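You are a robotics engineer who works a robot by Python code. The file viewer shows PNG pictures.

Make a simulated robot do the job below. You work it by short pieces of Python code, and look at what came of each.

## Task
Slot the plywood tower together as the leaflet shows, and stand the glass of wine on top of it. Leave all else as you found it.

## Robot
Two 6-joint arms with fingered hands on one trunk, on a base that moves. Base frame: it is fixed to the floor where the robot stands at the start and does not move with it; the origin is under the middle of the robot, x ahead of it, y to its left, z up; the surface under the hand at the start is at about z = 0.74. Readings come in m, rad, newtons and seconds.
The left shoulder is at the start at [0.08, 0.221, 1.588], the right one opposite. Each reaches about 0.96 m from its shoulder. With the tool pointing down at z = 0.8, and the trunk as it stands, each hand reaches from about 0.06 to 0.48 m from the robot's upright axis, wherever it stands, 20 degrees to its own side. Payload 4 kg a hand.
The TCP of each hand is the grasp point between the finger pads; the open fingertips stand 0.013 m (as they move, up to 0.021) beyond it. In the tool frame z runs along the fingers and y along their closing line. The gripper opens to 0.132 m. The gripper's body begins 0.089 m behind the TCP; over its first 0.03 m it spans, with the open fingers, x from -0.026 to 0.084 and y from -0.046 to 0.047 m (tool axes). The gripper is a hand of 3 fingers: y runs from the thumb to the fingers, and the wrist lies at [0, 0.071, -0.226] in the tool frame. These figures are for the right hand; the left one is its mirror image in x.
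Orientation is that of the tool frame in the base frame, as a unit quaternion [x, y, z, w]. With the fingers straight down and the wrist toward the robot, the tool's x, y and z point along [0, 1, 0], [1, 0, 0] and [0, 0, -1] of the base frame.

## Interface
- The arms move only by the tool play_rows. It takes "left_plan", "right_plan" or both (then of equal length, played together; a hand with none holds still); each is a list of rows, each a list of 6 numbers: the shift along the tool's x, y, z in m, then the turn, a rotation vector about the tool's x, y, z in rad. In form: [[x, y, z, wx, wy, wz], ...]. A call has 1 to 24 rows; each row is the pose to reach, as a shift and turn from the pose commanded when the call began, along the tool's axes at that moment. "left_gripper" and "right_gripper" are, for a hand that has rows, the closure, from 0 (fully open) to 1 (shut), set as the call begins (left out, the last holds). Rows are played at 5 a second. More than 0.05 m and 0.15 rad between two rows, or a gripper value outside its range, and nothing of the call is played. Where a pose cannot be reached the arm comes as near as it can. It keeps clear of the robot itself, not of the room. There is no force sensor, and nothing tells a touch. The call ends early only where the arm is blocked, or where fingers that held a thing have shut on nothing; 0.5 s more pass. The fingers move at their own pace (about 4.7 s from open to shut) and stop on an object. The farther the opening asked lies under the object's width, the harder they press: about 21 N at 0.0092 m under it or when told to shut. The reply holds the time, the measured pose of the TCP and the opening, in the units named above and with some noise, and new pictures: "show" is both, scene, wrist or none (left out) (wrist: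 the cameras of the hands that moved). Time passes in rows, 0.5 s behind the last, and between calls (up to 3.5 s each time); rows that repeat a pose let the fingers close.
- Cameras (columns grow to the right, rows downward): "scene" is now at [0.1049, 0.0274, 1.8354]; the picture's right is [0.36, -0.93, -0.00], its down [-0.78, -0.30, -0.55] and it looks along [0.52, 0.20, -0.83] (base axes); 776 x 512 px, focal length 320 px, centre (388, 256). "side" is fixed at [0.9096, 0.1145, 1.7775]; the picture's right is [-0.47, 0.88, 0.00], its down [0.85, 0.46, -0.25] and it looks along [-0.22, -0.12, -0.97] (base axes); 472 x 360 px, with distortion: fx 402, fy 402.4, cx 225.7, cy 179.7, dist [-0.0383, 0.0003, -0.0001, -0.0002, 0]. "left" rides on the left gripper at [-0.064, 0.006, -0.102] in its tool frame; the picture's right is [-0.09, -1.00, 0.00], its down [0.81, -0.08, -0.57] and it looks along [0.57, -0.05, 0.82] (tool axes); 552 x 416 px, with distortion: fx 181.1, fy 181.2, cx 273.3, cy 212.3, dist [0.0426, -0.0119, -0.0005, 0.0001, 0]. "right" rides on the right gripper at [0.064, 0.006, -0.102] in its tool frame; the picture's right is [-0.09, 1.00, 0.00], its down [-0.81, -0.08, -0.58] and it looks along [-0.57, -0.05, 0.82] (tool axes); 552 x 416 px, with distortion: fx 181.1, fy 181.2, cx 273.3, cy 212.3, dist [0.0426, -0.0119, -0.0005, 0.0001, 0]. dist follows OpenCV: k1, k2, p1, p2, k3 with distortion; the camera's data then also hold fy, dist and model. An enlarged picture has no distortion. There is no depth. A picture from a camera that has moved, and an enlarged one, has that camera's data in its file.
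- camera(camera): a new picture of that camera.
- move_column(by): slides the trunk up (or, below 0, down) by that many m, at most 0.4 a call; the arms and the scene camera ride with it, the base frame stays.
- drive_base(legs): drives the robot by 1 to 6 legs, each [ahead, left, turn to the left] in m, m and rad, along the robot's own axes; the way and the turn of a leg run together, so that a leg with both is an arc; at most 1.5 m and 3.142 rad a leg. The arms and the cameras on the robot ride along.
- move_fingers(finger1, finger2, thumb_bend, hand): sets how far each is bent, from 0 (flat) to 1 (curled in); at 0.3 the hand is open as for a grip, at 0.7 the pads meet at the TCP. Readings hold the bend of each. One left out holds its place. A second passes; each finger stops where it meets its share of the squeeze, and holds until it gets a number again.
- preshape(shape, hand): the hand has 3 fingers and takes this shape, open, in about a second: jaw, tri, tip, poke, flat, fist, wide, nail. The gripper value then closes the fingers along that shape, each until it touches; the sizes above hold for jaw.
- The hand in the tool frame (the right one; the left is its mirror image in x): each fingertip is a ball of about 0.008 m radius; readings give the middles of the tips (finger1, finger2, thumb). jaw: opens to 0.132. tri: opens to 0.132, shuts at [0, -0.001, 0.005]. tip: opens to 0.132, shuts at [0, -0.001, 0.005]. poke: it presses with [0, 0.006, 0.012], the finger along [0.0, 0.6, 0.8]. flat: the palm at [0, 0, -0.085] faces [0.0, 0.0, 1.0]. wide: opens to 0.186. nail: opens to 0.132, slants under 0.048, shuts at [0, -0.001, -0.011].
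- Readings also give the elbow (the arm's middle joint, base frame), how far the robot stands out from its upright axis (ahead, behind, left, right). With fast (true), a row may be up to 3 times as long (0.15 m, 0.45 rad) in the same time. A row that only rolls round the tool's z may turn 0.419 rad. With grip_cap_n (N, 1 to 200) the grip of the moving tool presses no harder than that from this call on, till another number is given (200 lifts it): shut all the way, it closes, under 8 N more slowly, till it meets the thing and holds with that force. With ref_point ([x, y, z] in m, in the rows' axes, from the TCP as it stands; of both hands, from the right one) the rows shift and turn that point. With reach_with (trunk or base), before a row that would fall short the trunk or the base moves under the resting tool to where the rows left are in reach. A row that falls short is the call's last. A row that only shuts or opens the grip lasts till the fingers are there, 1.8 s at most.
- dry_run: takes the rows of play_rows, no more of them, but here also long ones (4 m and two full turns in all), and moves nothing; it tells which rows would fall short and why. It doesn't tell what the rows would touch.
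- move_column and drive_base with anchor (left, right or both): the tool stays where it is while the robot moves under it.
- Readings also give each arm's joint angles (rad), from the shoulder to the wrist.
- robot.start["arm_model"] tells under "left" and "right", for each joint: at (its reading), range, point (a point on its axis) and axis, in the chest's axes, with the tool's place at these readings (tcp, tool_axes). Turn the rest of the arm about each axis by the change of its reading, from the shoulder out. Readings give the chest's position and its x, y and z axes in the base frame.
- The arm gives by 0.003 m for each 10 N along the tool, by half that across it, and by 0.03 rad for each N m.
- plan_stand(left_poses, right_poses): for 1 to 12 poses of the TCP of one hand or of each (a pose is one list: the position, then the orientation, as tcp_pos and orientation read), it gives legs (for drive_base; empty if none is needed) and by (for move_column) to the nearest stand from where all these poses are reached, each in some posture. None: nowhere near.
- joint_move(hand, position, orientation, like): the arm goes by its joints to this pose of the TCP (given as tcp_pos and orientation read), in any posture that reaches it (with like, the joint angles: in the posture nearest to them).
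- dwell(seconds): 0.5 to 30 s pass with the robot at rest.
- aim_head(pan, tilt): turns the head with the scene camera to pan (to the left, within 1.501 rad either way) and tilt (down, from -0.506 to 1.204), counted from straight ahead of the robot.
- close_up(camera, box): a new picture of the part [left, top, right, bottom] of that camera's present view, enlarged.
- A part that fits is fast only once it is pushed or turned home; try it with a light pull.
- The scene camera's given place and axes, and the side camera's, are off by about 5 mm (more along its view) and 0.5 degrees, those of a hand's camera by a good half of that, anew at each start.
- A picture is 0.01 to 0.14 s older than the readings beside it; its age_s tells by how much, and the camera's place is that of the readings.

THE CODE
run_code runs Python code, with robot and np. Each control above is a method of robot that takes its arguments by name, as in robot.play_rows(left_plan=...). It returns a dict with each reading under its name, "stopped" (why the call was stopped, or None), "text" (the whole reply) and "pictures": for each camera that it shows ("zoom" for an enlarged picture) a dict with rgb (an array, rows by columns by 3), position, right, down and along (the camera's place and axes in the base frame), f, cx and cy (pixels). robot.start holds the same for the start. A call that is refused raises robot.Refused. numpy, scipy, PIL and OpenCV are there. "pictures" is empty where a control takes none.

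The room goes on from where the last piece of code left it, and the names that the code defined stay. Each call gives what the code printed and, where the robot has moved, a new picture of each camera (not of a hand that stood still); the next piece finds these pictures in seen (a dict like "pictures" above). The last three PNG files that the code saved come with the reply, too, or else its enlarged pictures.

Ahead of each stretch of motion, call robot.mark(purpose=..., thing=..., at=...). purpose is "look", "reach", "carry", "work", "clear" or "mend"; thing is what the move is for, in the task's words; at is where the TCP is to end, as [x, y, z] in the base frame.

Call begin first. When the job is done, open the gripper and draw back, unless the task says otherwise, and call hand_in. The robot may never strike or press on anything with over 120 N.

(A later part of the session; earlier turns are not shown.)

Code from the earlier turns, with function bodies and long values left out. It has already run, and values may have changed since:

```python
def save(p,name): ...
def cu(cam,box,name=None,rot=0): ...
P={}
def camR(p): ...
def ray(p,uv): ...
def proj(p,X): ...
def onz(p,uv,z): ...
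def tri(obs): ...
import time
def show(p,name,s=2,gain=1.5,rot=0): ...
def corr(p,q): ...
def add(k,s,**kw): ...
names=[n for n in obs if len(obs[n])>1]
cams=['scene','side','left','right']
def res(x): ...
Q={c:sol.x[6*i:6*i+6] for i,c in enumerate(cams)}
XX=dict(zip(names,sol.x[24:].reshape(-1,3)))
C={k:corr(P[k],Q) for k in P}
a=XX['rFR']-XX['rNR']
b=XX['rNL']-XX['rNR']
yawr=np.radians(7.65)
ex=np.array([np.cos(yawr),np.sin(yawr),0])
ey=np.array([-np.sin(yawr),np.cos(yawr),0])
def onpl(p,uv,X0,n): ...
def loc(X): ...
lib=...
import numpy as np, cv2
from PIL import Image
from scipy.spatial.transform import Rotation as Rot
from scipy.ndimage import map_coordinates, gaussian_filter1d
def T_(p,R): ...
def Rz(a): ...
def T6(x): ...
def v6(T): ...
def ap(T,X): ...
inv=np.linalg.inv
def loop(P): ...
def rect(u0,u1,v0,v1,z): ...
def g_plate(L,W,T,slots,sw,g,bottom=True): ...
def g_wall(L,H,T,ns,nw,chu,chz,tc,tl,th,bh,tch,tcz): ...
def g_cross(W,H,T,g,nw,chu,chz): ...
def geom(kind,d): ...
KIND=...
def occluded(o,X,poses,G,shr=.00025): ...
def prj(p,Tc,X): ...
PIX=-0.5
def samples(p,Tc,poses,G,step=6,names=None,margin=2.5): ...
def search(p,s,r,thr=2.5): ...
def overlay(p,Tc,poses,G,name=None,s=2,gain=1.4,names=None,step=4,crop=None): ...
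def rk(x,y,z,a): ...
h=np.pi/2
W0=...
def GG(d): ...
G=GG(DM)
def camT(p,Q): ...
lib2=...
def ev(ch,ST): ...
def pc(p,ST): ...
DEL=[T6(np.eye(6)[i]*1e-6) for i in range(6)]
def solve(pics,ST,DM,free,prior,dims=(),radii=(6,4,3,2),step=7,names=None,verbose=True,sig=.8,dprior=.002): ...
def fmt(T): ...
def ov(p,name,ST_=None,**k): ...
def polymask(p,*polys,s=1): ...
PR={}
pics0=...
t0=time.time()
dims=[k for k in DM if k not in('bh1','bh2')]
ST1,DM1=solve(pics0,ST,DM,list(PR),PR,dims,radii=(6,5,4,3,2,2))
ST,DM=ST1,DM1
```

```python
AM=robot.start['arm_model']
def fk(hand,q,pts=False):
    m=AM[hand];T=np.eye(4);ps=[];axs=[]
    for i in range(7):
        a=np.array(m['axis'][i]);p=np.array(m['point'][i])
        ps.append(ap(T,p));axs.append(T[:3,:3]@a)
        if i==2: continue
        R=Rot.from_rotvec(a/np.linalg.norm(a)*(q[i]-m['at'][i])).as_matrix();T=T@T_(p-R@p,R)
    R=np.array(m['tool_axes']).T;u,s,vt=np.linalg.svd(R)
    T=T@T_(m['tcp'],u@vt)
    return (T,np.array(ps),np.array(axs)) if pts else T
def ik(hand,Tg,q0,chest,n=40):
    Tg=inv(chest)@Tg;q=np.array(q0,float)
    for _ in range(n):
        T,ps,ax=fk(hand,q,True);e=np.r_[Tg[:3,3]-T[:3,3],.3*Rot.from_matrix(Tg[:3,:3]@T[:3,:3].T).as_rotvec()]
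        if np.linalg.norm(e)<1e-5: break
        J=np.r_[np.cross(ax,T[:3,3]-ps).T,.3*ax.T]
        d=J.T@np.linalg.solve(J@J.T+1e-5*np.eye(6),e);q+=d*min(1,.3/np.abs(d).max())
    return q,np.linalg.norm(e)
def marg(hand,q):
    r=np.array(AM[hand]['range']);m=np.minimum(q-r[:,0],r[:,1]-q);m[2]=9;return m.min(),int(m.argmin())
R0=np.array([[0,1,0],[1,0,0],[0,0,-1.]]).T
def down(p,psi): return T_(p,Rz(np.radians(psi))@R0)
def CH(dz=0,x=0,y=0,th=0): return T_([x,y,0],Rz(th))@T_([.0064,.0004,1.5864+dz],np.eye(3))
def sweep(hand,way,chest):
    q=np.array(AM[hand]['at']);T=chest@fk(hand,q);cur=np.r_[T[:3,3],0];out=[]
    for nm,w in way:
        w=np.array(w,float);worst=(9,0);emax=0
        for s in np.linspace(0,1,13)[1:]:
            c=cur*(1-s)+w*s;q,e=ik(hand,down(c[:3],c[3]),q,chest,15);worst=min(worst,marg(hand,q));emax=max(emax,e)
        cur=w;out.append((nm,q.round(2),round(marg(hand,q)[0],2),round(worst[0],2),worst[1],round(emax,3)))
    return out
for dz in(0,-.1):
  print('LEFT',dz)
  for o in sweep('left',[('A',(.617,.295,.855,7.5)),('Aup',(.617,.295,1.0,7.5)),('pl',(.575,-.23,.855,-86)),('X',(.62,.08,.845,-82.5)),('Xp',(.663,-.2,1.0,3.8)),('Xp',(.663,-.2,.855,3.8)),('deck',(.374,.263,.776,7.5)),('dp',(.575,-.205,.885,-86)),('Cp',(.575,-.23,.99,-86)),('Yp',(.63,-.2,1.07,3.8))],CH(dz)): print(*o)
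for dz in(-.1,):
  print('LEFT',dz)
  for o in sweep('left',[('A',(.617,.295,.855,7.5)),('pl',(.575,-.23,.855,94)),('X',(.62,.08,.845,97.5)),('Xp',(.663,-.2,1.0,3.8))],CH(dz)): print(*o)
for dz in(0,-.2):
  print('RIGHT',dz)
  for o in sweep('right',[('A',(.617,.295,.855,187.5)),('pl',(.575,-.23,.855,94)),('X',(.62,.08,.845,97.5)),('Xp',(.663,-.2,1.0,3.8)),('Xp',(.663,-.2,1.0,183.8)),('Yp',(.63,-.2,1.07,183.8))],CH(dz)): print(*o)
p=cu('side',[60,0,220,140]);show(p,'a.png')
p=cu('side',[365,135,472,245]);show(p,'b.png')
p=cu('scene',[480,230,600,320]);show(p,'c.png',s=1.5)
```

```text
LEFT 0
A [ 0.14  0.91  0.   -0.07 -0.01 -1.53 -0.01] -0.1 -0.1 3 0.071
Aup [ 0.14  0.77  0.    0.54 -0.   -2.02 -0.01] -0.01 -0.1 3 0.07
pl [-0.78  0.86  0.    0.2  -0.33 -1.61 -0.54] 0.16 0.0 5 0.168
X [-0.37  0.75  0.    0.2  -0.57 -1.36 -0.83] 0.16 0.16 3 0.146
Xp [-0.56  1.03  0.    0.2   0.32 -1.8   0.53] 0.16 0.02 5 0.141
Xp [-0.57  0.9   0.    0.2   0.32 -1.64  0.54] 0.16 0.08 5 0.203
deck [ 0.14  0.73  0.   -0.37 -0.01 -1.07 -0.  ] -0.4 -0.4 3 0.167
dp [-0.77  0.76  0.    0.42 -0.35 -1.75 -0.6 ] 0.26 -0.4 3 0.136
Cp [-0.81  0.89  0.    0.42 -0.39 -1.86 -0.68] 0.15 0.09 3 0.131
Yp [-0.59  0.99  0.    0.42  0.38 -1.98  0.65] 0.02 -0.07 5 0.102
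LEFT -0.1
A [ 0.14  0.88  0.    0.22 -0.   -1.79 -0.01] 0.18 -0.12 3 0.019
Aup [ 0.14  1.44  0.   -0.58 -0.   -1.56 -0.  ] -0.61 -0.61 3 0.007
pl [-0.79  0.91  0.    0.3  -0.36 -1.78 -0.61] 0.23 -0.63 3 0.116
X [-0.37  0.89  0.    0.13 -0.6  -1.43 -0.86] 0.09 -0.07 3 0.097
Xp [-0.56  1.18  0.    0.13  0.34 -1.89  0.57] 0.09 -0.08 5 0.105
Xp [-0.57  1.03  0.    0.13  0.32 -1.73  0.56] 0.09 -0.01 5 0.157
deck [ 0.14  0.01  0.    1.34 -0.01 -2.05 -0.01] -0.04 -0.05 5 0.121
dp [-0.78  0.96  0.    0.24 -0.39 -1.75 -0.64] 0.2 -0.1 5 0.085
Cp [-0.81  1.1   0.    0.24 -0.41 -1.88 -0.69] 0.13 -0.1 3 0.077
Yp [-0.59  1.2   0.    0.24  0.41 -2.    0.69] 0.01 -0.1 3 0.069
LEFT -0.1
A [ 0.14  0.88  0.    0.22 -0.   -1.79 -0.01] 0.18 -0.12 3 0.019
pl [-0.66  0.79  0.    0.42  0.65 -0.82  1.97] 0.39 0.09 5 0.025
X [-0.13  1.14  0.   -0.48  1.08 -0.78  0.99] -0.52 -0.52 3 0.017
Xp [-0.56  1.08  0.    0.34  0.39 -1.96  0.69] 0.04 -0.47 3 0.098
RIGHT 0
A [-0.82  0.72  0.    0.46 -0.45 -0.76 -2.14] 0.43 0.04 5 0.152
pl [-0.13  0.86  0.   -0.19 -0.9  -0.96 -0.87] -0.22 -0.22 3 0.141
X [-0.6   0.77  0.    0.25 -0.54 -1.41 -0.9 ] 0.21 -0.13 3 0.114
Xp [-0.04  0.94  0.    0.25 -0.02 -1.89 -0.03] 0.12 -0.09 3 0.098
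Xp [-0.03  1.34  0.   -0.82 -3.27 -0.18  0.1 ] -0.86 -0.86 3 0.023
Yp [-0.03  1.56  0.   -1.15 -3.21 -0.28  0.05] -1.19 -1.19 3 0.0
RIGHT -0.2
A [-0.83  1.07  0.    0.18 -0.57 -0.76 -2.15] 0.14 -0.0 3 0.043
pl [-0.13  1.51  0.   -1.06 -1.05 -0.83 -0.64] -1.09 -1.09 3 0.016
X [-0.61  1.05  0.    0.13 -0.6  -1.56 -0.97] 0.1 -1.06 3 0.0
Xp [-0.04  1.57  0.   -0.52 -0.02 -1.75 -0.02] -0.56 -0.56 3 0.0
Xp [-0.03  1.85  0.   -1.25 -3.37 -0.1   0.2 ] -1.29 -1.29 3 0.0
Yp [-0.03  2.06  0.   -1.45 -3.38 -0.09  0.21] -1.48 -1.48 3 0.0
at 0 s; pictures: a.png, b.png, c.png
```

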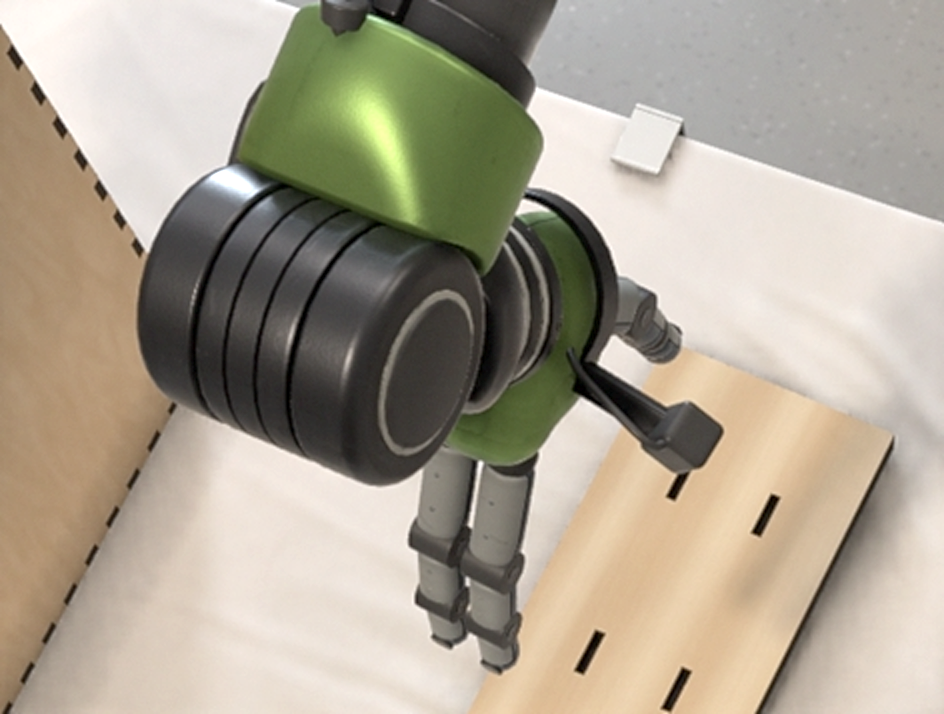

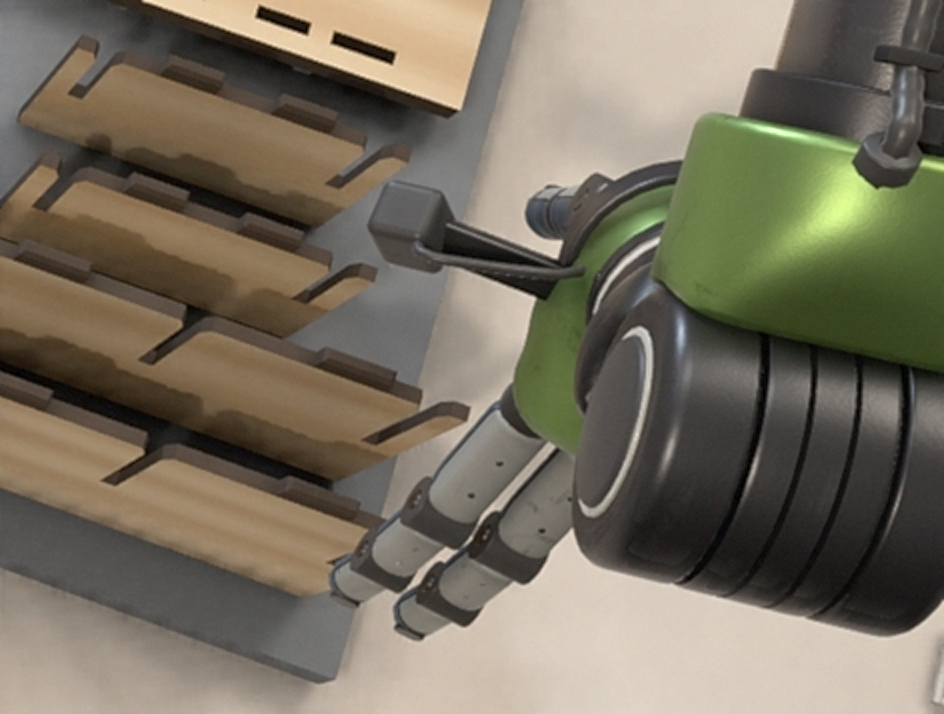

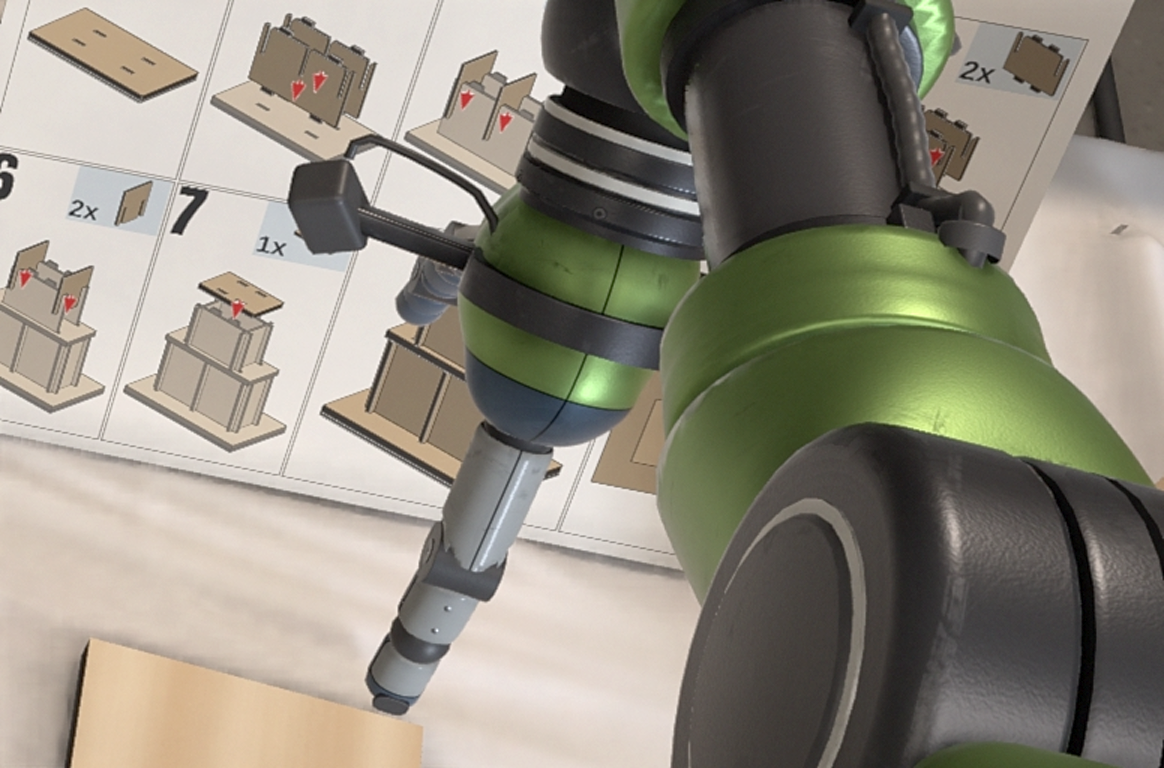

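```python
def rod(a,t):
    K=np.array([[0,-a[2],a[1]],[a[2],0,-a[0]],[-a[1],a[0],0]]);return np.eye(3)+np.sin(t)*K+(1-np.cos(t))*K@K
ZM={}
for hnd in AM:
    T,ps,ax=fk(hnd,np.zeros(7),True);ax=ax/np.maximum(np.linalg.norm(ax,axis=1),1e-9)[:,None];ZM[hnd]=(T,ps,ax,ap(inv(T),ps[5]))
    print(hnd,ps.round(4),ax.round(3),ZM[hnd][3])
def ang(a,u,v):
    u=u-a*(a@u);v=v-a*(a@v);return np.arctan2(a@np.cross(u,v),u@v)
def aik(hand,Tg,chest,flip=False):
    T0,ps,ax,wl=ZM[hand];Tg=inv(chest)@Tg;W=ap(Tg,wl);q=np.zeros(7)
    q[0]=ang(ax[0],np.array([1.,0,0]),W-ps[1]);R1=rod(ax[0],q[0]);w=R1.T@(W-ps[1])
    u=ps[3]-ps[1];f=ps[5]-ps[3];lu,lf=np.linalg.norm(u),np.linalg.norm(f)
    c=(w@w-lu**2-lf**2)/(2*lu*lf)
    if abs(c)>1: return None
    q[3]=np.arccos(c)-ang(ax[3],u,f);R4=rod(ax[3],q[3]);q[1]=ang(ax[1],u+R4@f,w)
    Rw=(R1@rod(ax[1],q[1])@R4).T@Tg[:3,:3]@T0[:3,:3].T
    d=Rw@ax[6];s=np.sign(ax[4]@ax[6]);q[5]=np.arccos(np.clip(d@ax[4]*s,-1,1))*(1 if flip else -1)
    R6=rod(ax[5],q[5]);q[4]=ang(ax[4],R6@ax[6],d);R7=(rod(ax[4],q[4])@R6).T@Rw;q[6]=ang(ax[6],ax[5],R7@ax[5])
    return q
for hnd in AM: print(aik(hnd,CH()@fk(hnd,AM[hnd]['at']),CH()),AM[hnd]['at'])
def mg(hand,T,chest):
    q=aik(hand,T,chest)
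    if q is None: return -1
    return min(marg(hand,q)[0],abs(q[5])-.1,q[3]-.35)
B0=ST['base0']
def tw(u,v,z): return ap(B0,[u,v,z])
tasks={'A':(ST['A0'][:3,3]+[0,0,.1],7.5,tw(0,-.026,.1),93.8,.06),'X1':(ST['X10'][:3,3]+[0,0,.1],97.5,tw(.088,0,.1),3.8,.15),'X3':(ST['X30'][:3,3]+[0,0,.1],97.5,tw(-.088,0,.1),3.8,.15),
'deck':(ST['deck0'][:3,3],7.5,tw(0,0,.13),93.8,.05),'C':(ST['C0'][:3,3]+[0,0,.07],7.5,tw(0,-.026,.2),93.8,.05),'Y1':(ST['Y10'][:3,3]+[0,0,.07],97.5,tw(.053,0,.2),3.8,.12),'top':(ST['top0'][:3,3],7.5,tw(0,0,.23),93.8,.05)}
def opts(hand,t,chest):
    p,a,p2,b,up=t;o=[]
    for a_ in(a,a-180):
        for db in(0,180,-180,-360):
            b_=b+db
            if abs(b_-a_)>100: continue
            o.append((round(min(mg(hand,down(p,a_),chest),mg(hand,down(p+[0,0,.14],a_),chest),mg(hand,down(p2,b_),chest),mg(hand,down(p2+[0,0,up],b_),chest)),2),a_,round(b_)))
    return o
for hand in('left','right'):
    best=[]
    for x in(0,.08):
      for y in((0,-.1,-.2,-.3) if hand=='left' else (0,.1,.2,.3)):
        for dz in(-.1,-.15,-.2,-.25,-.3,-.35):
            r={k:max(opts(hand,t,CH(dz,x,y))) for k,t in tasks.items()}
            best.append((min(v[0] for v in r.values()),x,y,dz,r))
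    best.sort(key=lambda b:-b[0])
    for b in best[:5]+[b for b in best if b[1]==0 and b[2]==0]: print(hand,b[:4],' '.join('%s:%.2f(%d>%d)'%(k,*v) for k,v in b[4].items()))
```

```text
left [[ 0.0737  0.2199  0.1042]
 [ 0.074   0.2199  0.0005]
 [ 0.0745  0.22   -0.112 ]
 [ 0.1135  0.2202 -0.3744]
 [ 0.0759  0.2202 -0.4839]
 [ 0.0767  0.2204 -0.7165]
 [ 0.077   0.2204 -0.7865]] [[-0.004 -0.001  1.   ]
 [-0.    -1.    -0.001]
 [ 0.     0.     0.   ]
 [-0.    -1.    -0.001]
 [-0.004 -0.001  1.   ]
 [-0.    -1.    -0.001]
 [-0.004 -0.001  1.   ]] [ 0.0001  0.0707 -0.2256]
right [[ 0.0737 -0.2218  0.1039]
 [ 0.074  -0.2217  0.0003]
 [ 0.0744 -0.2216 -0.1123]
 [ 0.1133 -0.2215 -0.3746]
 [ 0.0759 -0.2214 -0.4842]
 [ 0.0767 -0.2214 -0.7167]
 [ 0.0769 -0.2213 -0.7867]] [[ 0.004  0.001 -1.   ]
 [ 0.    -1.    -0.001]
 [ 0.     0.     0.   ]
 [ 0.    -1.    -0.001]
 [ 0.004  0.001 -1.   ]
 [ 0.    -1.    -0.001]
 [ 0.004  0.001 -1.   ]] [-0.      0.0707 -0.2256]
[ 0.2682  0.7336  0.      0.4226 -0.1764 -1.8303 -0.2535] [0.26826, 0.73356, 0.0, 0.42272, -0.17645, -1.8305, -0.2536]
[-0.0617  0.8775  0.      0.4508  0.0441 -2.0246  0.0668] [-0.06178, 0.87755, 0.0, 0.45064, 0.04416, -2.02458, 0.06685]
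left (np.float64(0.14), 0.08, -0.3, -0.1) A:0.46(-172>-266) X1:0.19(-82>-176) X3:0.14(-82>-176) deck:0.37(-172>-266) C:0.26(-172>-266) Y1:0.16(-82>-176) top:0.15(-172>-266)
left (np.float64(0.12), 0.08, -0.1, -0.1) A:0.12(-172>-266) X1:0.12(97>184) X3:0.29(97>184) deck:0.36(-172>-266) C:0.21(-172>-266) Y1:0.19(97>184) top:0.35(-172>-266)
left (np.float64(0.11), 0, -0.3, -0.15) A:0.38(-172>-266) X1:0.14(-82>-176) X3:0.13(-82>-176) deck:0.31(-172>-266) C:0.20(-172>-266) Y1:0.11(-82>-176) top:0.11(-172>-266)
left (np.float64(0.1), 0, -0.3, -0.1) A:0.10(-172>-86) X1:0.17(-82>-176) X3:0.22(-82>-176) deck:0.41(-172>-266) C:0.30(-172>-266) Y1:0.14(-82>-176) top:0.20(-172>-266)
left (np.float64(0.05), 0, -0.1, -0.15) A:0.05(-172>-266) X1:0.12(97>184) X3:0.27(97>184) deck:0.26(-172>-266) C:0.10(-172>-266) Y1:0.12(97>184) top:0.29(-172>-266)
left (np.float64(-0.13), 0, 0, -0.25) A:-0.13(-172>-266) X1:0.04(97>184) X3:0.20(97>184) deck:-0.12(-172>-266) C:-0.13(-172>-266) Y1:0.05(97>184) top:0.26(-172>-266)
left (np.float64(-0.13), 0, 0, -0.3) A:-0.13(-172>-266) X1:-0.04(97>184) X3:0.12(97>184) deck:-0.13(-172>-266) C:-0.13(-172>-266) Y1:-0.05(97>184) top:0.16(-172>-266)
left (np.float64(-0.14), 0, 0, -0.35) A:-0.13(-172>-266) X1:-0.11(97>184) X3:0.04(97>184) deck:-0.13(-172>-266) C:-0.13(-172>-266) Y1:-0.14(97>184) top:0.01(-172>-266)
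left (-1, 0, 0, -0.1) A:-1.00(7>94) X1:-1.00(97>184) X3:0.44(97>184) deck:-0.12(-172>-266) C:-0.13(-172>-266) Y1:0.25(97>184) top:0.59(-172>-266)
left (-1, 0, 0, -0.15) A:-0.13(-172>-266) X1:-1.00(97>184) X3:0.39(97>184) deck:-0.12(-172>-266) C:-0.13(-172>-266) Y1:0.26(97>184) top:0.46(-172>-266)
left (-1, 0, 0, -0.2) A:-0.13(-172>-266) X1:-1.00(97>184) X3:0.29(97>184) deck:-0.12(-172>-266) C:-0.13(-172>-266) Y1:0.16(97>184) top:0.36(-172>-266)
right (np.float64(0.15), 0, 0.3, -0.1) A:0.15(-172>-266) X1:0.18(97>184) X3:0.32(97>184) deck:0.43(-172>-266) C:0.22(-172>-266) Y1:0.17(97>184) top:0.17(-172>-266)
right (np.float64(0.11), 0.08, 0.2, -0.1) A:0.39(-172>-266) X1:0.22(-82>-176) X3:0.11(97>184) deck:0.46(-172>-266) C:0.34(-172>-266) Y1:0.19(-82>-176) top:0.12(-172>-266)
right (np.float64(0.08), 0.08, 0.1, -0.1) A:0.39(-172>-266) X1:0.10(-82>-176) X3:0.20(-82>-176) deck:0.31(-172>-266) C:0.20(-172>-266) Y1:0.08(-82>-176) top:0.09(-172>-266)
right (np.float64(0.08), 0.08, 0.3, -0.1) A:0.20(-172>-266) X1:0.08(-82>-176) X3:0.24(97>184) deck:0.41(-172>-266) C:0.31(-172>-266) Y1:0.12(97>184) top:0.27(-172>-266)
right (np.float64(0.06), 0, 0.3, -0.15) A:0.13(-172>-266) X1:0.08(97>184) X3:0.22(97>184) deck:0.38(-172>-266) C:0.18(-172>-266) Y1:0.06(97>184) top:0.14(-172>-266)
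right (np.float64(-0.28), 0, 0, -0.3) A:-0.08(-172>-266) X1:-0.12(-82>-176) X3:-0.12(-82>-176) deck:-0.14(-172>-266) C:-0.21(-172>-266) Y1:-0.12(-82>-176) top:-0.28(-172>-266)
right (np.float64(-0.33), 0, 0, -0.35) A:-0.16(-172>-266) X1:-0.12(-82>-176) X3:-0.14(-82>-176) deck:-0.21(-172>-266) C:-0.27(-172>-266) Y1:-0.12(-82>-176) top:-0.33(-172>-266)
right (-1, 0, 0, -0.1) A:-1.00(7>94) X1:-1.00(97>184) X3:-0.09(-82>-176) deck:0.19(-172>-86) C:-1.00(7>94) Y1:-0.11(-82>-176) top:0.03(-172>-266)
right (-1, 0, 0, -0.15) A:-1.00(7>94) X1:-0.11(-82>-176) X3:-0.10(97>184) deck:0.13(-172>-266) C:-1.00(7>94) Y1:-0.11(-82>-176) top:-0.06(-172>-266)
right (-1, 0, 0, -0.2) A:-1.00(7>94) X1:-0.11(-82>-176) X3:-0.10(97>184) deck:0.03(-172>-266) C:-0.06(-172>-266) Y1:-0.12(-82>-176) top:-0.14(-172>-266)
right (-1, 0, 0, -0.25) A:-1.00(7>94) X1:-0.12(-82>-176) X3:-0.11(-82>-176) deck:-0.06(-172>-266) C:-0.14(-172>-266) Y1:-0.12(-82>-176) top:-0.21(-172>-266)
at 0 s; pictures: none, as the robot has not moved
```

```python
def Ry(a): return Rot.from_rotvec([0,a,0]).as_matrix()
def Rx(a): return Rot.from_rotvec([a,0,0]).as_matrix()
def dn(p,psi,tilt=0): return T_(p,rod(np.array([0,0,1.]),np.radians(psi))@R0@rod(np.array([0,1.,0]),np.radians(tilt)))
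def chest_s(sx,sy,dz): return T_([sx-.074,sy-.22,1.5864+dz],np.eye(3))
def score(t,a,b,tilt,chest):
    p,_,p2,_,up=t;lift=max(.04,min(.13,p2[2]+up-p[2]))
    Ts=[dn(p,a,tilt),dn(p+[0,0,lift],a,tilt),dn((p+p2)/2+[0,0,(lift+up)/2],(a+b)/2,tilt),dn(p2+[0,0,up],b,tilt),dn(p2,b,tilt)]
    qs=[aik('left',T,chest) for T in Ts]
    if any(q is None for q in qs): return -1
    qs=np.array(qs)
    if np.abs(np.diff(qs[:,6])).max()>2.5: return -1
    return min(min(marg('left',q)[0],abs(q[5])-.15,q[3]-.35) for q in qs)
dzs=np.arange(0,-.36,-.025)
def bestdz(k,a,b,tilt,sx,sy):
    s=[score(tasks[k],a,b,tilt,chest_s(sx,sy,dz)) for dz in dzs];i=int(np.argmax(s));return '%s %.2f@%.2f'%(k,s[i],-dzs[i])
for sx in(.08,.16):
  for sy in(.22,.12,.06,0,-.06):
    print(sx,sy,'W+',[bestdz(k,187.5,93.8,0,sx,sy) for k in('A','deck','C','top')],'W0',[bestdz(k,7.5,-86.2,0,sx,sy) for k in('A','deck')],'W0+',[bestdz(k,7.5,93.8,0,sx,sy) for k in('A','deck','C','top')])
    print('     X-',[bestdz(k,-82.5,-176.2,0,sx,sy) for k in('X1','X3','Y1')],'X0',[bestdz(k,97.5,3.8,0,sx,sy) for k in('X1','X3','Y1')],'X0t',[bestdz(k,97.5,3.8,-25,sx,sy) for k in('X1','X3','Y1')],bestdz('top',-172.5,-86.2,0,sx,sy))
S0=robot.start['pictures']['scene'];S0['cam']='scene';Sc=corr(S0,{c:v6(ST[c]) for c in cams})
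for n,uv,z in[('edgeL',(248,375),.742),('edge',(390,401),.742),('edgeR',(640,468),.742),('farL',(310,195),.742),('leafL',(460,279),.742),('boxfoot',(612,283),.742),('boxfoot2',(665,352),.742),('basefront',(400,428),.25),('basefront',(445,455),.25)]: print(n,onz(Sc,uv,z))
```

```text
0.08 0.22 W+ ['A -0.13@0.15', 'deck -0.12@0.10', 'C -0.13@0.05', 'top -1.00@-0.00'] W0 ['A -1.00@-0.00', 'deck -1.00@-0.00'] W0+ ['A -0.29@0.15', 'deck -0.45@0.10', 'C -0.33@0.05', 'top -0.03@-0.00']
     X- ['X1 -0.19@0.23', 'X3 -0.07@0.15', 'Y1 -0.03@0.08'] X0 ['X1 -1.00@-0.00', 'X3 -0.25@0.18', 'Y1 -1.00@-0.00'] X0t ['X1 -1.00@-0.00', 'X3 0.01@0.10', 'Y1 -0.15@0.23'] top -0.20@0.23
0.08 0.12 W+ ['A 0.12@0.08', 'deck 0.37@0.05', 'C 0.19@-0.00', 'top -1.00@-0.00'] W0 ['A -0.46@0.23', 'deck -0.55@0.15'] W0+ ['A -0.28@0.18', 'deck -0.19@0.03', 'C -0.28@0.05', 'top -0.11@-0.00']
     X- ['X1 0.08@0.12', 'X3 0.06@0.10', 'Y1 0.25@-0.00'] X0 ['X1 -1.00@-0.00', 'X3 -0.23@0.08', 'Y1 -0.42@0.23'] X0t ['X1 -0.29@0.30', 'X3 -0.07@0.05', 'Y1 -0.20@0.12'] top -0.01@0.05
0.08 0.06 W+ ['A 0.29@0.05', 'deck 0.55@0.05', 'C 0.35@-0.00', 'top -1.00@-0.00'] W0 ['A -0.37@0.20', 'deck -0.35@0.10'] W0+ ['A -0.26@0.20', 'deck -0.07@-0.00', 'C -0.29@0.08', 'top -0.14@-0.00']
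     X- ['X1 0.20@0.10', 'X3 0.10@0.10', 'Y1 0.33@-0.00'] X0 ['X1 -0.51@0.35', 'X3 -0.27@0.05', 'Y1 -0.42@0.15'] X0t ['X1 -0.33@0.25', 'X3 -0.11@0.03', 'Y1 -0.26@0.10'] top 0.06@-0.00
0.08 0 W+ ['A 0.41@0.08', 'deck 0.62@0.05', 'C 0.46@0.03', 'top -0.09@-0.00'] W0 ['A -0.48@0.28', 'deck -0.15@0.05'] W0+ ['A -0.44@0.28', 'deck -0.08@0.03', 'C -0.35@0.12', 'top -0.14@-0.00']
     X- ['X1 0.33@0.08', 'X3 0.19@0.08', 'Y1 0.36@-0.00'] X0 ['X1 -0.52@0.28', 'X3 -0.35@0.05', 'Y1 -0.41@0.10'] X0t ['X1 -0.38@0.23', 'X3 -0.14@-0.00', 'Y1 -0.30@0.08'] top -1.00@-0.00
0.08 -0.06 W+ ['A 0.43@0.12', 'deck 0.58@0.03', 'C 0.43@0.05', 'top 0.22@-0.00'] W0 ['A -1.00@-0.00', 'deck -0.14@0.08'] W0+ ['A -1.00@-0.00', 'deck -0.23@0.08', 'C -0.50@0.18', 'top -0.13@-0.00']
     X- ['X1 0.22@0.08', 'X3 0.22@0.10', 'Y1 0.24@-0.00'] X0 ['X1 -0.56@0.25', 'X3 -0.49@0.08', 'Y1 -0.43@0.08'] X0t ['X1 -0.45@0.23', 'X3 -0.22@-0.00', 'Y1 -0.32@0.05'] top -1.00@-0.00
0.16 0.22 W+ ['A -0.09@0.05', 'deck 0.02@0.03', 'C -0.07@-0.00', 'top -1.00@-0.00'] W0 ['A -0.73@0.25', 'deck -0.67@0.18'] W0+ ['A -0.16@0.05', 'deck -0.15@-0.00', 'C -0.27@-0.00', 'top -0.03@-0.00']
     X- ['X1 -0.12@0.12', 'X3 -0.01@0.05', 'Y1 0.06@-0.00'] X0 ['X1 -1.00@-0.00', 'X3 -0.16@0.10', 'Y1 -0.29@0.18'] X0t ['X1 -0.14@0.23', 'X3 0.12@0.03', 'Y1 -0.04@0.08'] top -0.13@0.08
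0.16 0.12 W+ ['A 0.24@-0.00', 'deck 0.47@0.03', 'C 0.30@-0.00', 'top -1.00@-0.00'] W0 ['A -0.28@0.10', 'deck -0.29@0.05'] W0+ ['A -0.09@0.05', 'deck -0.11@-0.00', 'C -0.22@-0.00', 'top -0.12@-0.00']
     X- ['X1 0.15@0.05', 'X3 0.10@0.03', 'Y1 0.19@-0.00'] X0 ['X1 -0.38@0.20', 'X3 -0.10@-0.00', 'Y1 -0.27@0.05'] X0t ['X1 -0.20@0.15', 'X3 0.03@-0.00', 'Y1 -0.08@-0.00'] top -0.08@-0.00
0.16 0.06 W+ ['A 0.42@-0.00', 'deck 0.61@0.05', 'C 0.47@-0.00', 'top -1.00@-0.00'] W0 ['A -0.19@0.08', 'deck -0.11@-0.00'] W0+ ['A -0.09@0.08', 'deck -0.06@-0.00', 'C -0.16@-0.00', 'top -0.15@-0.00']
     X- ['X1 0.28@0.03', 'X3 0.21@-0.00', 'Y1 0.29@-0.00'] X0 ['X1 -0.39@0.15', 'X3 -0.19@-0.00', 'Y1 -0.25@-0.00'] X0t ['X1 -0.25@0.12', 'X3 -0.07@-0.00', 'Y1 -0.18@-0.00'] top -0.11@-0.00
0.16 0 W+ ['A 0.53@0.03', 'deck 0.66@0.03', 'C 0.54@0.03', 'top 0.02@-0.00'] W0 ['A -0.26@0.12', 'deck -0.04@-0.00'] W0+ ['A -0.24@0.12', 'deck -0.04@-0.00', 'C -0.27@0.05', 'top -0.16@-0.00']
     X- ['X1 0.41@-0.00', 'X3 0.27@-0.00', 'Y1 0.39@-0.00'] X0 ['X1 -0.42@0.12', 'X3 -0.27@-0.00', 'Y1 -0.34@-0.00'] X0t ['X1 -0.29@0.10', 'X3 -0.16@-0.00', 'Y1 -0.26@-0.00'] top -1.00@-0.00
0.16 -0.06 W+ ['A 0.54@0.08', 'deck 0.58@-0.00', 'C 0.45@-0.00', 'top 0.35@0.03'] W0 ['A -0.31@0.18', 'deck -0.03@0.03'] W0+ ['A -0.41@0.18', 'deck -0.17@0.03', 'C -0.38@0.08', 'top -0.14@-0.00']
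     X- ['X1 0.31@-0.00', 'X3 0.33@-0.00', 'Y1 0.27@-0.00'] X0 ['X1 -0.42@0.10', 'X3 -0.34@-0.00', 'Y1 -0.41@-0.00'] X0t ['X1 -0.36@0.10', 'X3 -0.26@-0.00', 'Y1 -0.34@-0.00'] top -1.00@-0.00
edgeL [0.1883 0.5389 0.742 ]
edge [0.2782 0.0778 0.742 ]
edgeR [ 0.364 -0.65   0.742]
farL [0.9788 0.7363 0.742 ]
leafL [ 0.787 -0.025  0.742]
boxfoot [ 0.9801 -0.5832  0.742 ]
boxfoot2 [ 0.7557 -0.7503  0.742 ]
basefront [0.2694 0.0213 0.25  ]
basefront [ 0.2413 -0.1889  0.25  ]
at 0 s; pictures: none, as the robot has not moved
```

```python
QQ={c:v6(ST[c]) for c in cams}
def und(p,uv):
    if 'dist' not in p: return np.array(uv,float)
    K=np.array([[p['f'],0,p['cx']],[0,p['fy'],p['cy']],[0,0,1]]);x=cv2.undistortPoints(np.array([[uv]],float),K,np.array(p['dist']))[0,0];return x*p['f']+[p['cx'],p['cy']]
SP=robot.start['pictures']
for c in cams: SP[c]['cam']=c
Cs={c:corr(SP[c],QQ) for c in cams}
for uv in[(257,247),(352,236)]: print('box R',onz(Cs['right'],und(SP['right'],uv),.741))
for uv in[(40,152),(85,72)]: print('box D',onz(Cs['side'],und(SP['side'],uv),.741))
print('leaf top L',tri([(Cs['scene'],(479,205)),(Cs['side'],und(SP['side'],(162,266)))]))
print('leaf bot L',onz(Cs['side'],und(SP['side'],(200,214)),.741),'bot R',onz(Cs['side'],und(SP['side'],(56,160)),.741))
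print('leaf top R',onz(Cs['scene'],(606,226),.98))
P['d_glass']=cu('side',[225,205,325,281]);P['d_glass']['cam']='side';show(P['d_glass'],'a.png',gain=1.8)
p=cu('scene',[560,190,776,400]);show(p,'b.png',s=1.3)
p=cu('side',[230,0,400,110]);show(p,'c.png',gain=2)
```

```text
box R [ 0.5678 -0.5166  0.741 ]
box R [ 0.848  -0.4938  0.741 ]
box D [ 0.8458 -0.4924  0.741 ]
box D [ 0.585  -0.5167  0.741 ]
leaf top L (array([ 0.9397, -0.0053,  1.0007]), array([0.0004, 0.0004]))
leaf bot L [ 0.7879 -0.0252  0.741 ] bot R [ 0.8439 -0.4405  0.741 ]
leaf top R [ 1.0205 -0.4331  0.98  ]
at 0 s; pictures: a.png, b.png, c.png
```

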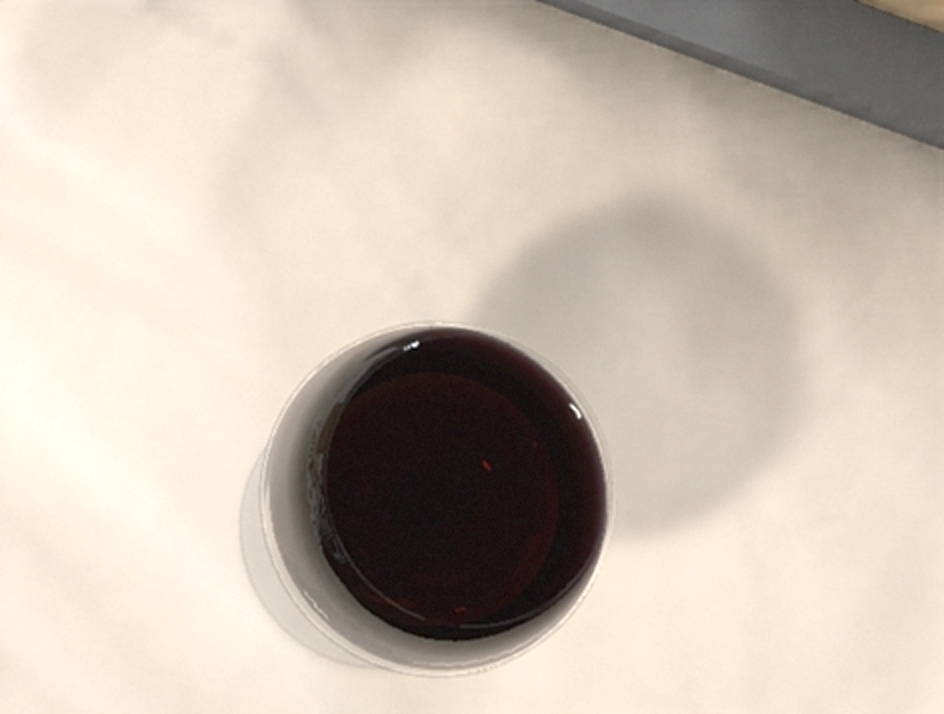

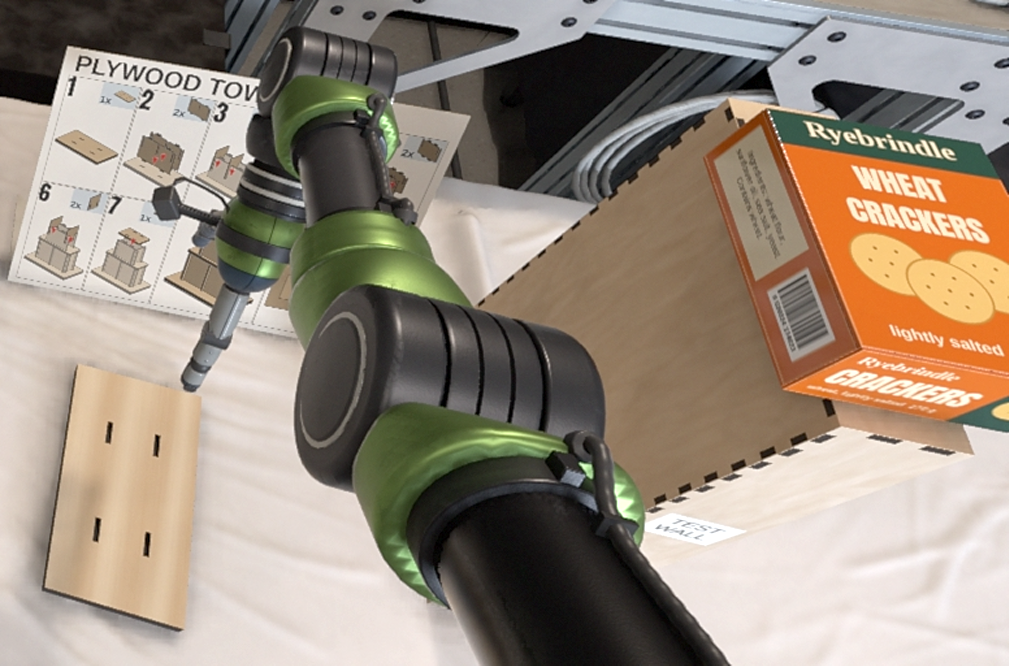

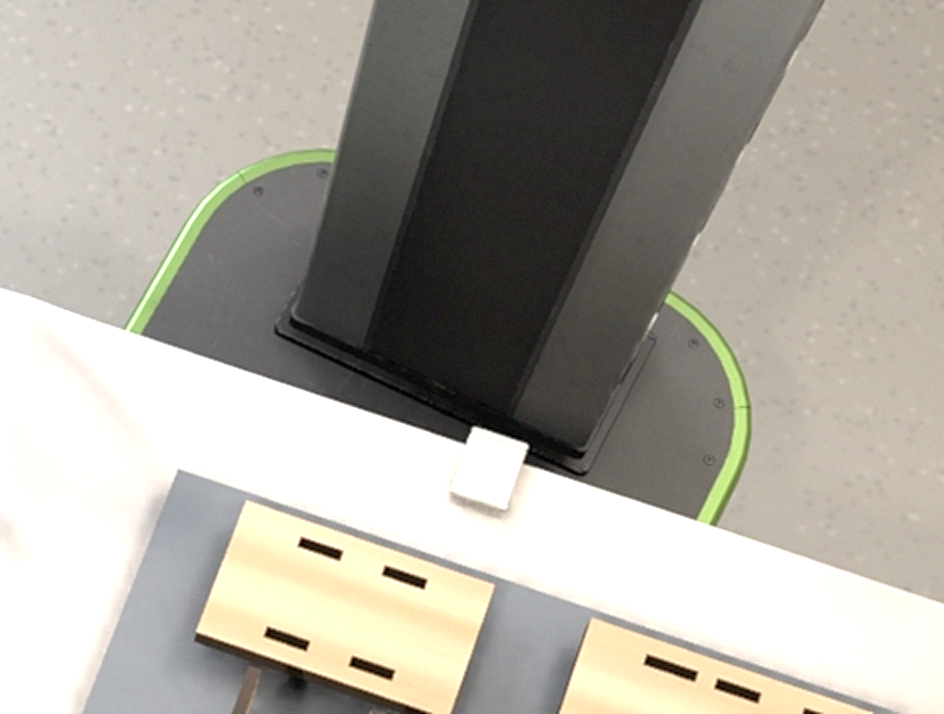

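```python
# box top height and crackers
o,d=ray(Cs['scene'],(560+838/4.67,207+428/4.67));print('wall top',o+d*(.57-o[0])/d[0])
for uv in[(707,316),(681,237),(698,225),(729,304)]: print('crack',onz(Cs['scene'],uv,1.2),onz(Cs['scene'],uv,1.28))
fam={'A':(187.5,93.8),'deck':(187.5,93.8),'C':(187.5,93.8),'top':(187.5,93.8),'X1':(-82.5,-176.2),'X3':(-82.5,-176.2),'Y1':(-82.5,-176.2)}
for x in(.04,.06,.08):
  for y in(-.25,-.27,-.29):
    for dz in(-.03,-.05,-.07,-.09):
        s=[score(tasks[k],*fam[k],0,CH(dz,x,y)) for k in fam]
        if min(s)>.1: print(x,y,dz,np.round(s,2))
ch=CH(-.06,.07,-.27)
Tr0=T_(robot.start['right_tcp_pos'],Rot.from_quat(robot.start['right_orientation']).as_matrix())
MNT={'right':T_([.064,.006,-.102],camR(dict(right=[-.093,.9957,0],down=[-.815,-.076,-.575],along=[-.572,-.053,.818])))}
MNT['left']=T_([-.064,.006,-.102],camR(dict(right=[-.093,-.9957,0],down=[.815,-.076,-.575],along=[.572,-.053,.818])))
pts=np.array([tw(u,-.04,z) for u in(-.1,.1) for z in(0,.13)]+[tw(0,0,.24)])
res_=[];qa=np.array(AM['right']['at']);rng=np.random.default_rng(0)
for i in range(30000):
    q=np.array([rng.uniform(-.2,.4),rng.uniform(-.9,-.3),0,rng.uniform(1.6,2.4),rng.uniform(-1.5,1.5),rng.uniform(-1.9,-.3),rng.uniform(-2,2)])
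    T=ch@fk('right',q)
    if T[2,3]<.93 or T[1,3]>-.42: continue
    tips=ap(T,[[0,.085,.015],[0,-.085,.015],[.085,0,-.1]])
    if tips[:,0].max()>.41 or tips[:,1].max()>-.38: continue
    u,z=prj(SP['right'],T@MNT['right'],pts)
    if z.min()<.1 or u[:,1].min()<15 or u[:,1].max()>280 or u[:,0].min()<190 or u[:,0].max()>360: continue
    res_.append((np.linalg.norm(Rot.from_matrix(T[:3,:3]@Tr0[:3,:3].T).as_rotvec()),q,T))
res_.sort(key=lambda r:r[0])
for r in res_[:6]: print(round(r[0],2),r[1].round(2),r[2][:3,3],r[2][:3,2].round(2))
```

```text
wall top [ 0.57   -0.4788  1.3118]
crack [ 0.5985 -0.5141  1.2   ] [ 0.536  -0.4453  1.28  ]
crack [ 0.8133 -0.4888  1.2   ] [ 0.7235 -0.4232  1.28  ]
crack [ 0.8718 -0.5346  1.2   ] [ 0.7746 -0.4631  1.28  ]
crack [ 0.6471 -0.5639  1.2   ] [ 0.5784 -0.4887  1.28  ]
0.04 -0.25 -0.03 [0.22 0.62 0.5  0.12 0.3  0.23 0.29]
0.04 -0.25 -0.05 [0.38 0.57 0.45 0.11 0.31 0.24 0.27]
0.04 -0.25 -0.07 [0.5  0.53 0.41 0.1  0.29 0.2  0.26]
0.04 -0.27 -0.05 [0.27 0.54 0.42 0.22 0.27 0.27 0.23]
0.04 -0.27 -0.07 [0.42 0.5  0.38 0.2  0.25 0.22 0.22]
0.04 -0.27 -0.09 [0.52 0.45 0.34 0.19 0.24 0.18 0.21]
0.04 -0.29 -0.05 [0.11 0.51 0.4  0.29 0.23 0.29 0.2 ]
0.04 -0.29 -0.07 [0.31 0.47 0.35 0.25 0.21 0.25 0.18]
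0.04 -0.29 -0.09 [0.44 0.42 0.31 0.21 0.2  0.2  0.17]
0.06 -0.25 -0.03 [0.37 0.61 0.49 0.17 0.34 0.26 0.3 ]
0.06 -0.25 -0.05 [0.5  0.57 0.45 0.16 0.32 0.22 0.28]
0.06 -0.25 -0.07 [0.51 0.52 0.4  0.14 0.3  0.18 0.27]
0.06 -0.25 -0.09 [0.49 0.47 0.36 0.13 0.28 0.13 0.25]
0.06 -0.27 -0.03 [0.26 0.58 0.46 0.29 0.29 0.29 0.26]
0.06 -0.27 -0.05 [0.41 0.54 0.42 0.27 0.28 0.24 0.24]
0.06 -0.27 -0.07 [0.53 0.49 0.37 0.25 0.26 0.2  0.23]
0.06 -0.27 -0.09 [0.53 0.44 0.33 0.23 0.25 0.16 0.21]
0.06 -0.29 -0.05 [0.3  0.5  0.39 0.28 0.23 0.27 0.2 ]
0.06 -0.29 -0.07 [0.44 0.46 0.34 0.24 0.22 0.23 0.19]
0.06 -0.29 -0.09 [0.5  0.42 0.3  0.2  0.21 0.19 0.18]
0.08 -0.25 -0.03 [0.48 0.61 0.49 0.23 0.35 0.24 0.31]
0.08 -0.25 -0.05 [0.56 0.56 0.44 0.21 0.33 0.2  0.29]
0.08 -0.25 -0.07 [0.53 0.52 0.4  0.2  0.31 0.16 0.27]
0.08 -0.25 -0.09 [0.5  0.47 0.35 0.18 0.27 0.11 0.25]
0.08 -0.27 -0.03 [0.39 0.58 0.46 0.35 0.3  0.27 0.27]
0.08 -0.27 -0.05 [0.52 0.53 0.41 0.31 0.29 0.23 0.25]
0.08 -0.27 -0.07 [0.57 0.49 0.37 0.26 0.27 0.18 0.24]
0.08 -0.27 -0.09 [0.52 0.44 0.32 0.22 0.25 0.14 0.22]
0.08 -0.29 -0.03 [0.28 0.55 0.43 0.32 0.26 0.3  0.23]
0.08 -0.29 -0.05 [0.43 0.5  0.38 0.28 0.24 0.25 0.21]
0.08 -0.29 -0.07 [0.54 0.45 0.34 0.23 0.23 0.21 0.2 ]
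0.08 -0.29 -0.09 [0.49 0.41 0.29 0.19 0.21 0.17 0.18]
2.05 [ 0.14 -0.71  0.    2.23 -0.14 -0.98 -1.93] [ 0.3644 -0.4619  0.948 ] [ 0.26  0.46 -0.85]
at 0 s; pictures: none, as the robot has not moved
```

```python
def rd(r,hand): return T_(r[hand+'_tcp_pos'],Rot.from_quat(r[hand+'_orientation']).as_matrix())
CMD={h:T_(robot.start[h+'_tcp_pos'],R0) for h in('left','right')}
def rows(hand,Ts): return [[float(x) for x in v6(inv(CMD[hand])@T)] for T in Ts]
def steps(T0,Ts):
    A=[T0]+list(Ts);d=np.array([v6(inv(a)@b) for a,b in zip(A,A[1:])]);return np.linalg.norm(d[:,:3],axis=1),np.linalg.norm(d[:,3:],axis=1)
def resample(dense,n=None,dp=.045,dr=.14,ease=2):
    a,b=steps(dense[0],dense[1:]);s=np.r_[0,np.cumsum(np.maximum(a/dp,b/dr))]
    def prof(n): return np.array([min(1,(i+1)/(ease+1),(n-i)/(ease+1)) for i in range(n)])
    if n is None:
        n=1
        while prof(n).sum()<s[-1]: n+=1
    c=np.cumsum(prof(n));c=c/c[-1]*s[-1]
    return [dense[int(np.abs(s-x).argmin())] for x in c[:-1]]+[dense[-1]]
def lerp(A,B,s): return T_(A[:3,3]*(1-s)+B[:3,3]*s,A[:3,:3]@Rot.from_rotvec(s*v6(inv(A)@B)[3:]).as_matrix())
def chestT(r):
    R=np.array(r['chest axes']).T;u,s,vt=np.linalg.svd(R);return T_(r['chest position'],u@vt)
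ch0=chestT(robot.start)
for h in CMD: print(h,fmt(ch0@fk(h,AM[h]['at'])),fmt(CH()@fk(h,AM[h]['at'])))
def CHn(dz=-.06,x=.06,y=-.27): return T_([x,y,dz],np.eye(3))@ch0
qR=np.array([0.12,-0.71,0,2.25,-0.14,-1.05,-1.9]);TR=CHn()@fk('right',qR);print(fmt(TR),prj(SP['right'],TR@MNT['right'],pts)[0].round())
print(ap(TR,[[0,.085,.015],[0,-.085,.015],[.085,0,-.1]]))
TL=dn(ST['A0'][:3,3]+[0,0,.20],187.5);qL=aik('left',TL,CHn());print(qL)
def jpath(hand,qs,ch,N=400):
    from scipy.interpolate import make_interp_spline
    sp=make_interp_spline(np.linspace(0,1,len(qs)),np.array(qs),k=min(2,len(qs)-1))
    E=inv(ch@fk(hand,qs[0]))@CMD[hand]
    return [ch@fk(hand,sp(s))@lerp(E,np.eye(4),s) for s in np.linspace(0,1,N)]
dl=jpath('left',[AM['left']['at'],qL],ch0);dr_=jpath('right',[AM['right']['at'],(np.array(AM['right']['at'])+qR)/2+[0,0,0,.25,0,-.1,0],qR],ch0)
Ll=resample(dl,n=24,ease=0);Lr=resample(dr_,n=24,ease=2)
for L,h in((Ll,'left'),(Lr,'right')):
    print([s.max() for s in steps(CMD[h],L)]);print(np.array([np.r_[T[:3,3],T[:3,2]] for T in L[2::3]]).round(2))
print(robot.dry_run(left_plan=rows('left',Ll),right_plan=rows('right',Lr))['text'])
```

```text
left [  566.69   373.11   935.20] mm  [ 179.87    0.02   90.01] deg [  569.10   373.50   937.50] mm  [ 179.66   -0.02   90.01] deg
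right [  644.15  -182.13  1031.45] mm  [ 179.98    0.01   89.99] deg [  646.20  -181.80  1033.70] mm  [ 179.77   -0.02   89.99] deg
[  347.31  -459.14   952.54] mm  [ 157.92   23.31 -162.03] deg [[299. 168.]
 [329. 213.]
 [274. 218.]
 [292. 256.]
 [346. 278.]]
[[ 0.3145 -0.381   0.9691]
 [ 0.3871 -0.5231  0.9104]
 [ 0.2498 -0.5303  1.004 ]]
[ 0.6908  0.4066  0.      1.2415  0.4006 -1.0658  2.492 ]
[np.float64(0.019829519489344815), np.float64(0.1492703771908519)]
[[ 0.59  0.43  0.94  0.13  0.2  -0.97]
 [ 0.6   0.48  0.95  0.15  0.38 -0.91]
 [ 0.59  0.52  0.96  0.09  0.51 -0.86]
 [ 0.58  0.55  0.97 -0.03  0.55 -0.84]
 [ 0.56  0.56  0.98 -0.13  0.49 -0.86]
 [ 0.55  0.57  0.99 -0.18  0.37 -0.91]
 [ 0.55  0.57  1.   -0.14  0.19 -0.97]
 [ 0.56  0.57  1.02  0.    0.   -1.  ]]
[np.float64(0.02882971310881916), np.float64(0.1038260477192547)]
[[ 0.66 -0.18  1.02  0.13  0.09 -0.99]
 [ 0.66 -0.17  1.    0.3   0.23 -0.93]
 [ 0.63 -0.17  1.    0.4   0.34 -0.85]
 [ 0.57 -0.17  1.    0.44  0.44 -0.78]
 [ 0.5  -0.17  1.    0.43  0.51 -0.75]
 [ 0.42 -0.18  1.01  0.37  0.54 -0.76]
 [ 0.34 -0.18  1.01  0.29  0.51 -0.81]
 [ 0.29 -0.19  1.01  0.23  0.47 -0.85]]
left hand would fall short: row 23, 24 (row 23: joint 6 at its end (1 is at the shoulder); short by 0.001 m and 0.698 rad; another posture of the arm reaches the last pose; with reach_with the robot looks for a place from which the rows are in reach)
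left fingertips at the last pose, as now bent (base frame): [[0.479, 0.567, 1.017], [0.482, 0.543, 1.017], [0.628, 0.574, 1.018]]
right fingertips at the last pose, as now bent (base frame): [[0.243, -0.129, 1.031], [0.264, -0.122, 1.041], [0.317, -0.25, 0.985]]
at 0 s; pictures: scene, side
```

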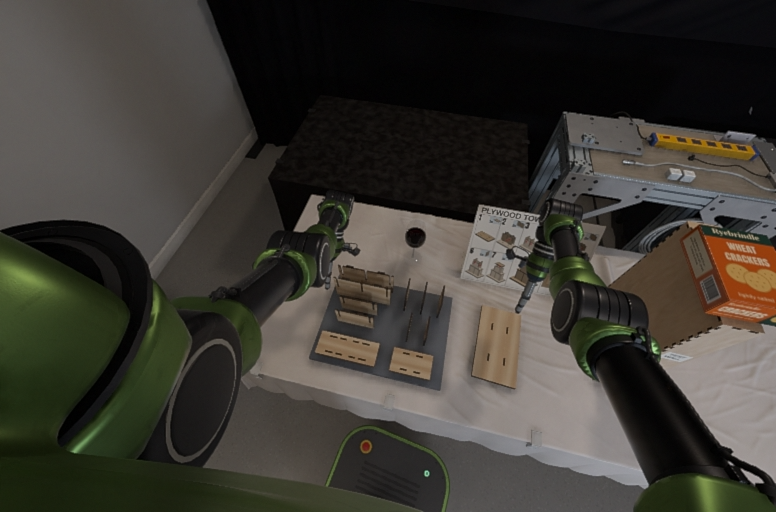

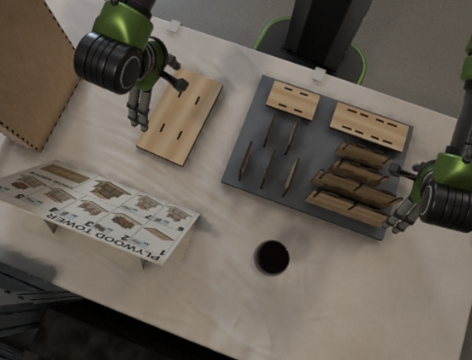

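```python
def rows(hand,Ts):
    out=[];pv=np.zeros(3)
    for T in Ts:
        v=v6(inv(CMD[hand])@T);a=np.linalg.norm(v[3:])
        if a>1e-6:
            alt=v[3:]*(a-2*np.pi)/a
            if np.linalg.norm(alt-pv)<np.linalg.norm(v[3:]-pv): v[3:]=alt
        pv=v[3:];out.append([float(x) for x in v])
    return out
LAST={}
def play(L=None,Rr=None,g=None,check=True,**kw):
    a={}
    if L is not None: a['left_plan']=rows('left',L)
    if Rr is not None: a['right_plan']=rows('right',Rr)
    if check:
        t=robot.dry_run(**a)['text']
        if 'would fall short' in t: raise Exception(t)
    if g is not None: a['left_gripper']=float(g)
    r=robot.play_rows(**a,**kw)
    if L is not None: CMD['left']=L[-1]
    if Rr is not None: CMD['right']=Rr[-1]
    LAST['r']=r
    print('t',r['t'],'stopped',r['stopped'],'gap',r['left_finger_gap'],'err(base)',((np.array(r['left_tcp_pos'])-CMD['left'][:3,3])*1000).round(1),(Rot.from_matrix(rd(r,'left')[:3,:3]@CMD['left'][:3,:3].T).as_rotvec()*1000).round(1),'trunk',r['trunk travel left (down, up)'])
    if r['stopped']: raise Exception(r['text'])
    return r
robot.mark(purpose='reach',thing='first long wall of the tower',at=[float(x) for x in ST['A0'][:3,3]+[0,0,.1]])
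r=play(Ll,Lr,g=.79);print(r['text'])
```

```text
t 5.5 stopped None gap 0.0272 err(base) [-1.7 -0.3 -0.6] [-0.3  2.9 -2.1] trunk [-0.84, 0.0]
t: 5.5
left_tcp_pos: [0.5551, 0.5651, 1.0194]
left_orientation: [0.751, -0.66, -0.001, 0.001]
left_finger_gap: 0.0272
left_shape: jaw
left_bend: [0.62, 0.62, 0.61]
left_fingertips: [[-0.0117, 0.022, 0.0052], [0.0119, 0.0221, 0.0049], [0.0004, -0.0227, 0.0043]]
left_joint angles: [0.689, 0.396, 0.0, 1.257, 0.398, -1.07, 2.491]
left_elbow: [0.2196, 0.3343, 1.2541]
right_tcp_pos: [0.2832, -0.1877, 1.0151]
right_orientation: [-0.188, 0.944, 0.217, 0.165]
right_finger_gap: 0.1318
right_shape: jaw
right_bend: [0.3, 0.3, 0.3]
right_fingertips: [[0.0112, 0.0747, 0.0053], [-0.0119, 0.0736, 0.0052], [0.0002, -0.0748, 0.0042]]
right_joint angles: [0.129, -0.721, 0.0, 2.257, -0.136, -1.047, -1.909]
right_elbow: [-0.1392, -0.1948, 1.2795]
left joints allow a turn about the tool's z of: [1.745, -0.349]
right joints allow a turn about the tool's z of: [1.222, -0.175]
trunk travel left (down, up): [-0.84, 0.0]
robot x, y, heading: [-0.002, 0.0003, -0.0]
stands out: [0.621, 0.29, 0.654, 0.3]
chest position: [0.0029, 0.0011, 1.5859]
chest axes: [[1.0, 0.0, -0.001], [0.0, 1.0, -0.0008], [0.001, 0.0008, 1.0]]
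head pan, tilt: [0.37, 0.979]
at 5 s; pictures: scene, right, left, side
```

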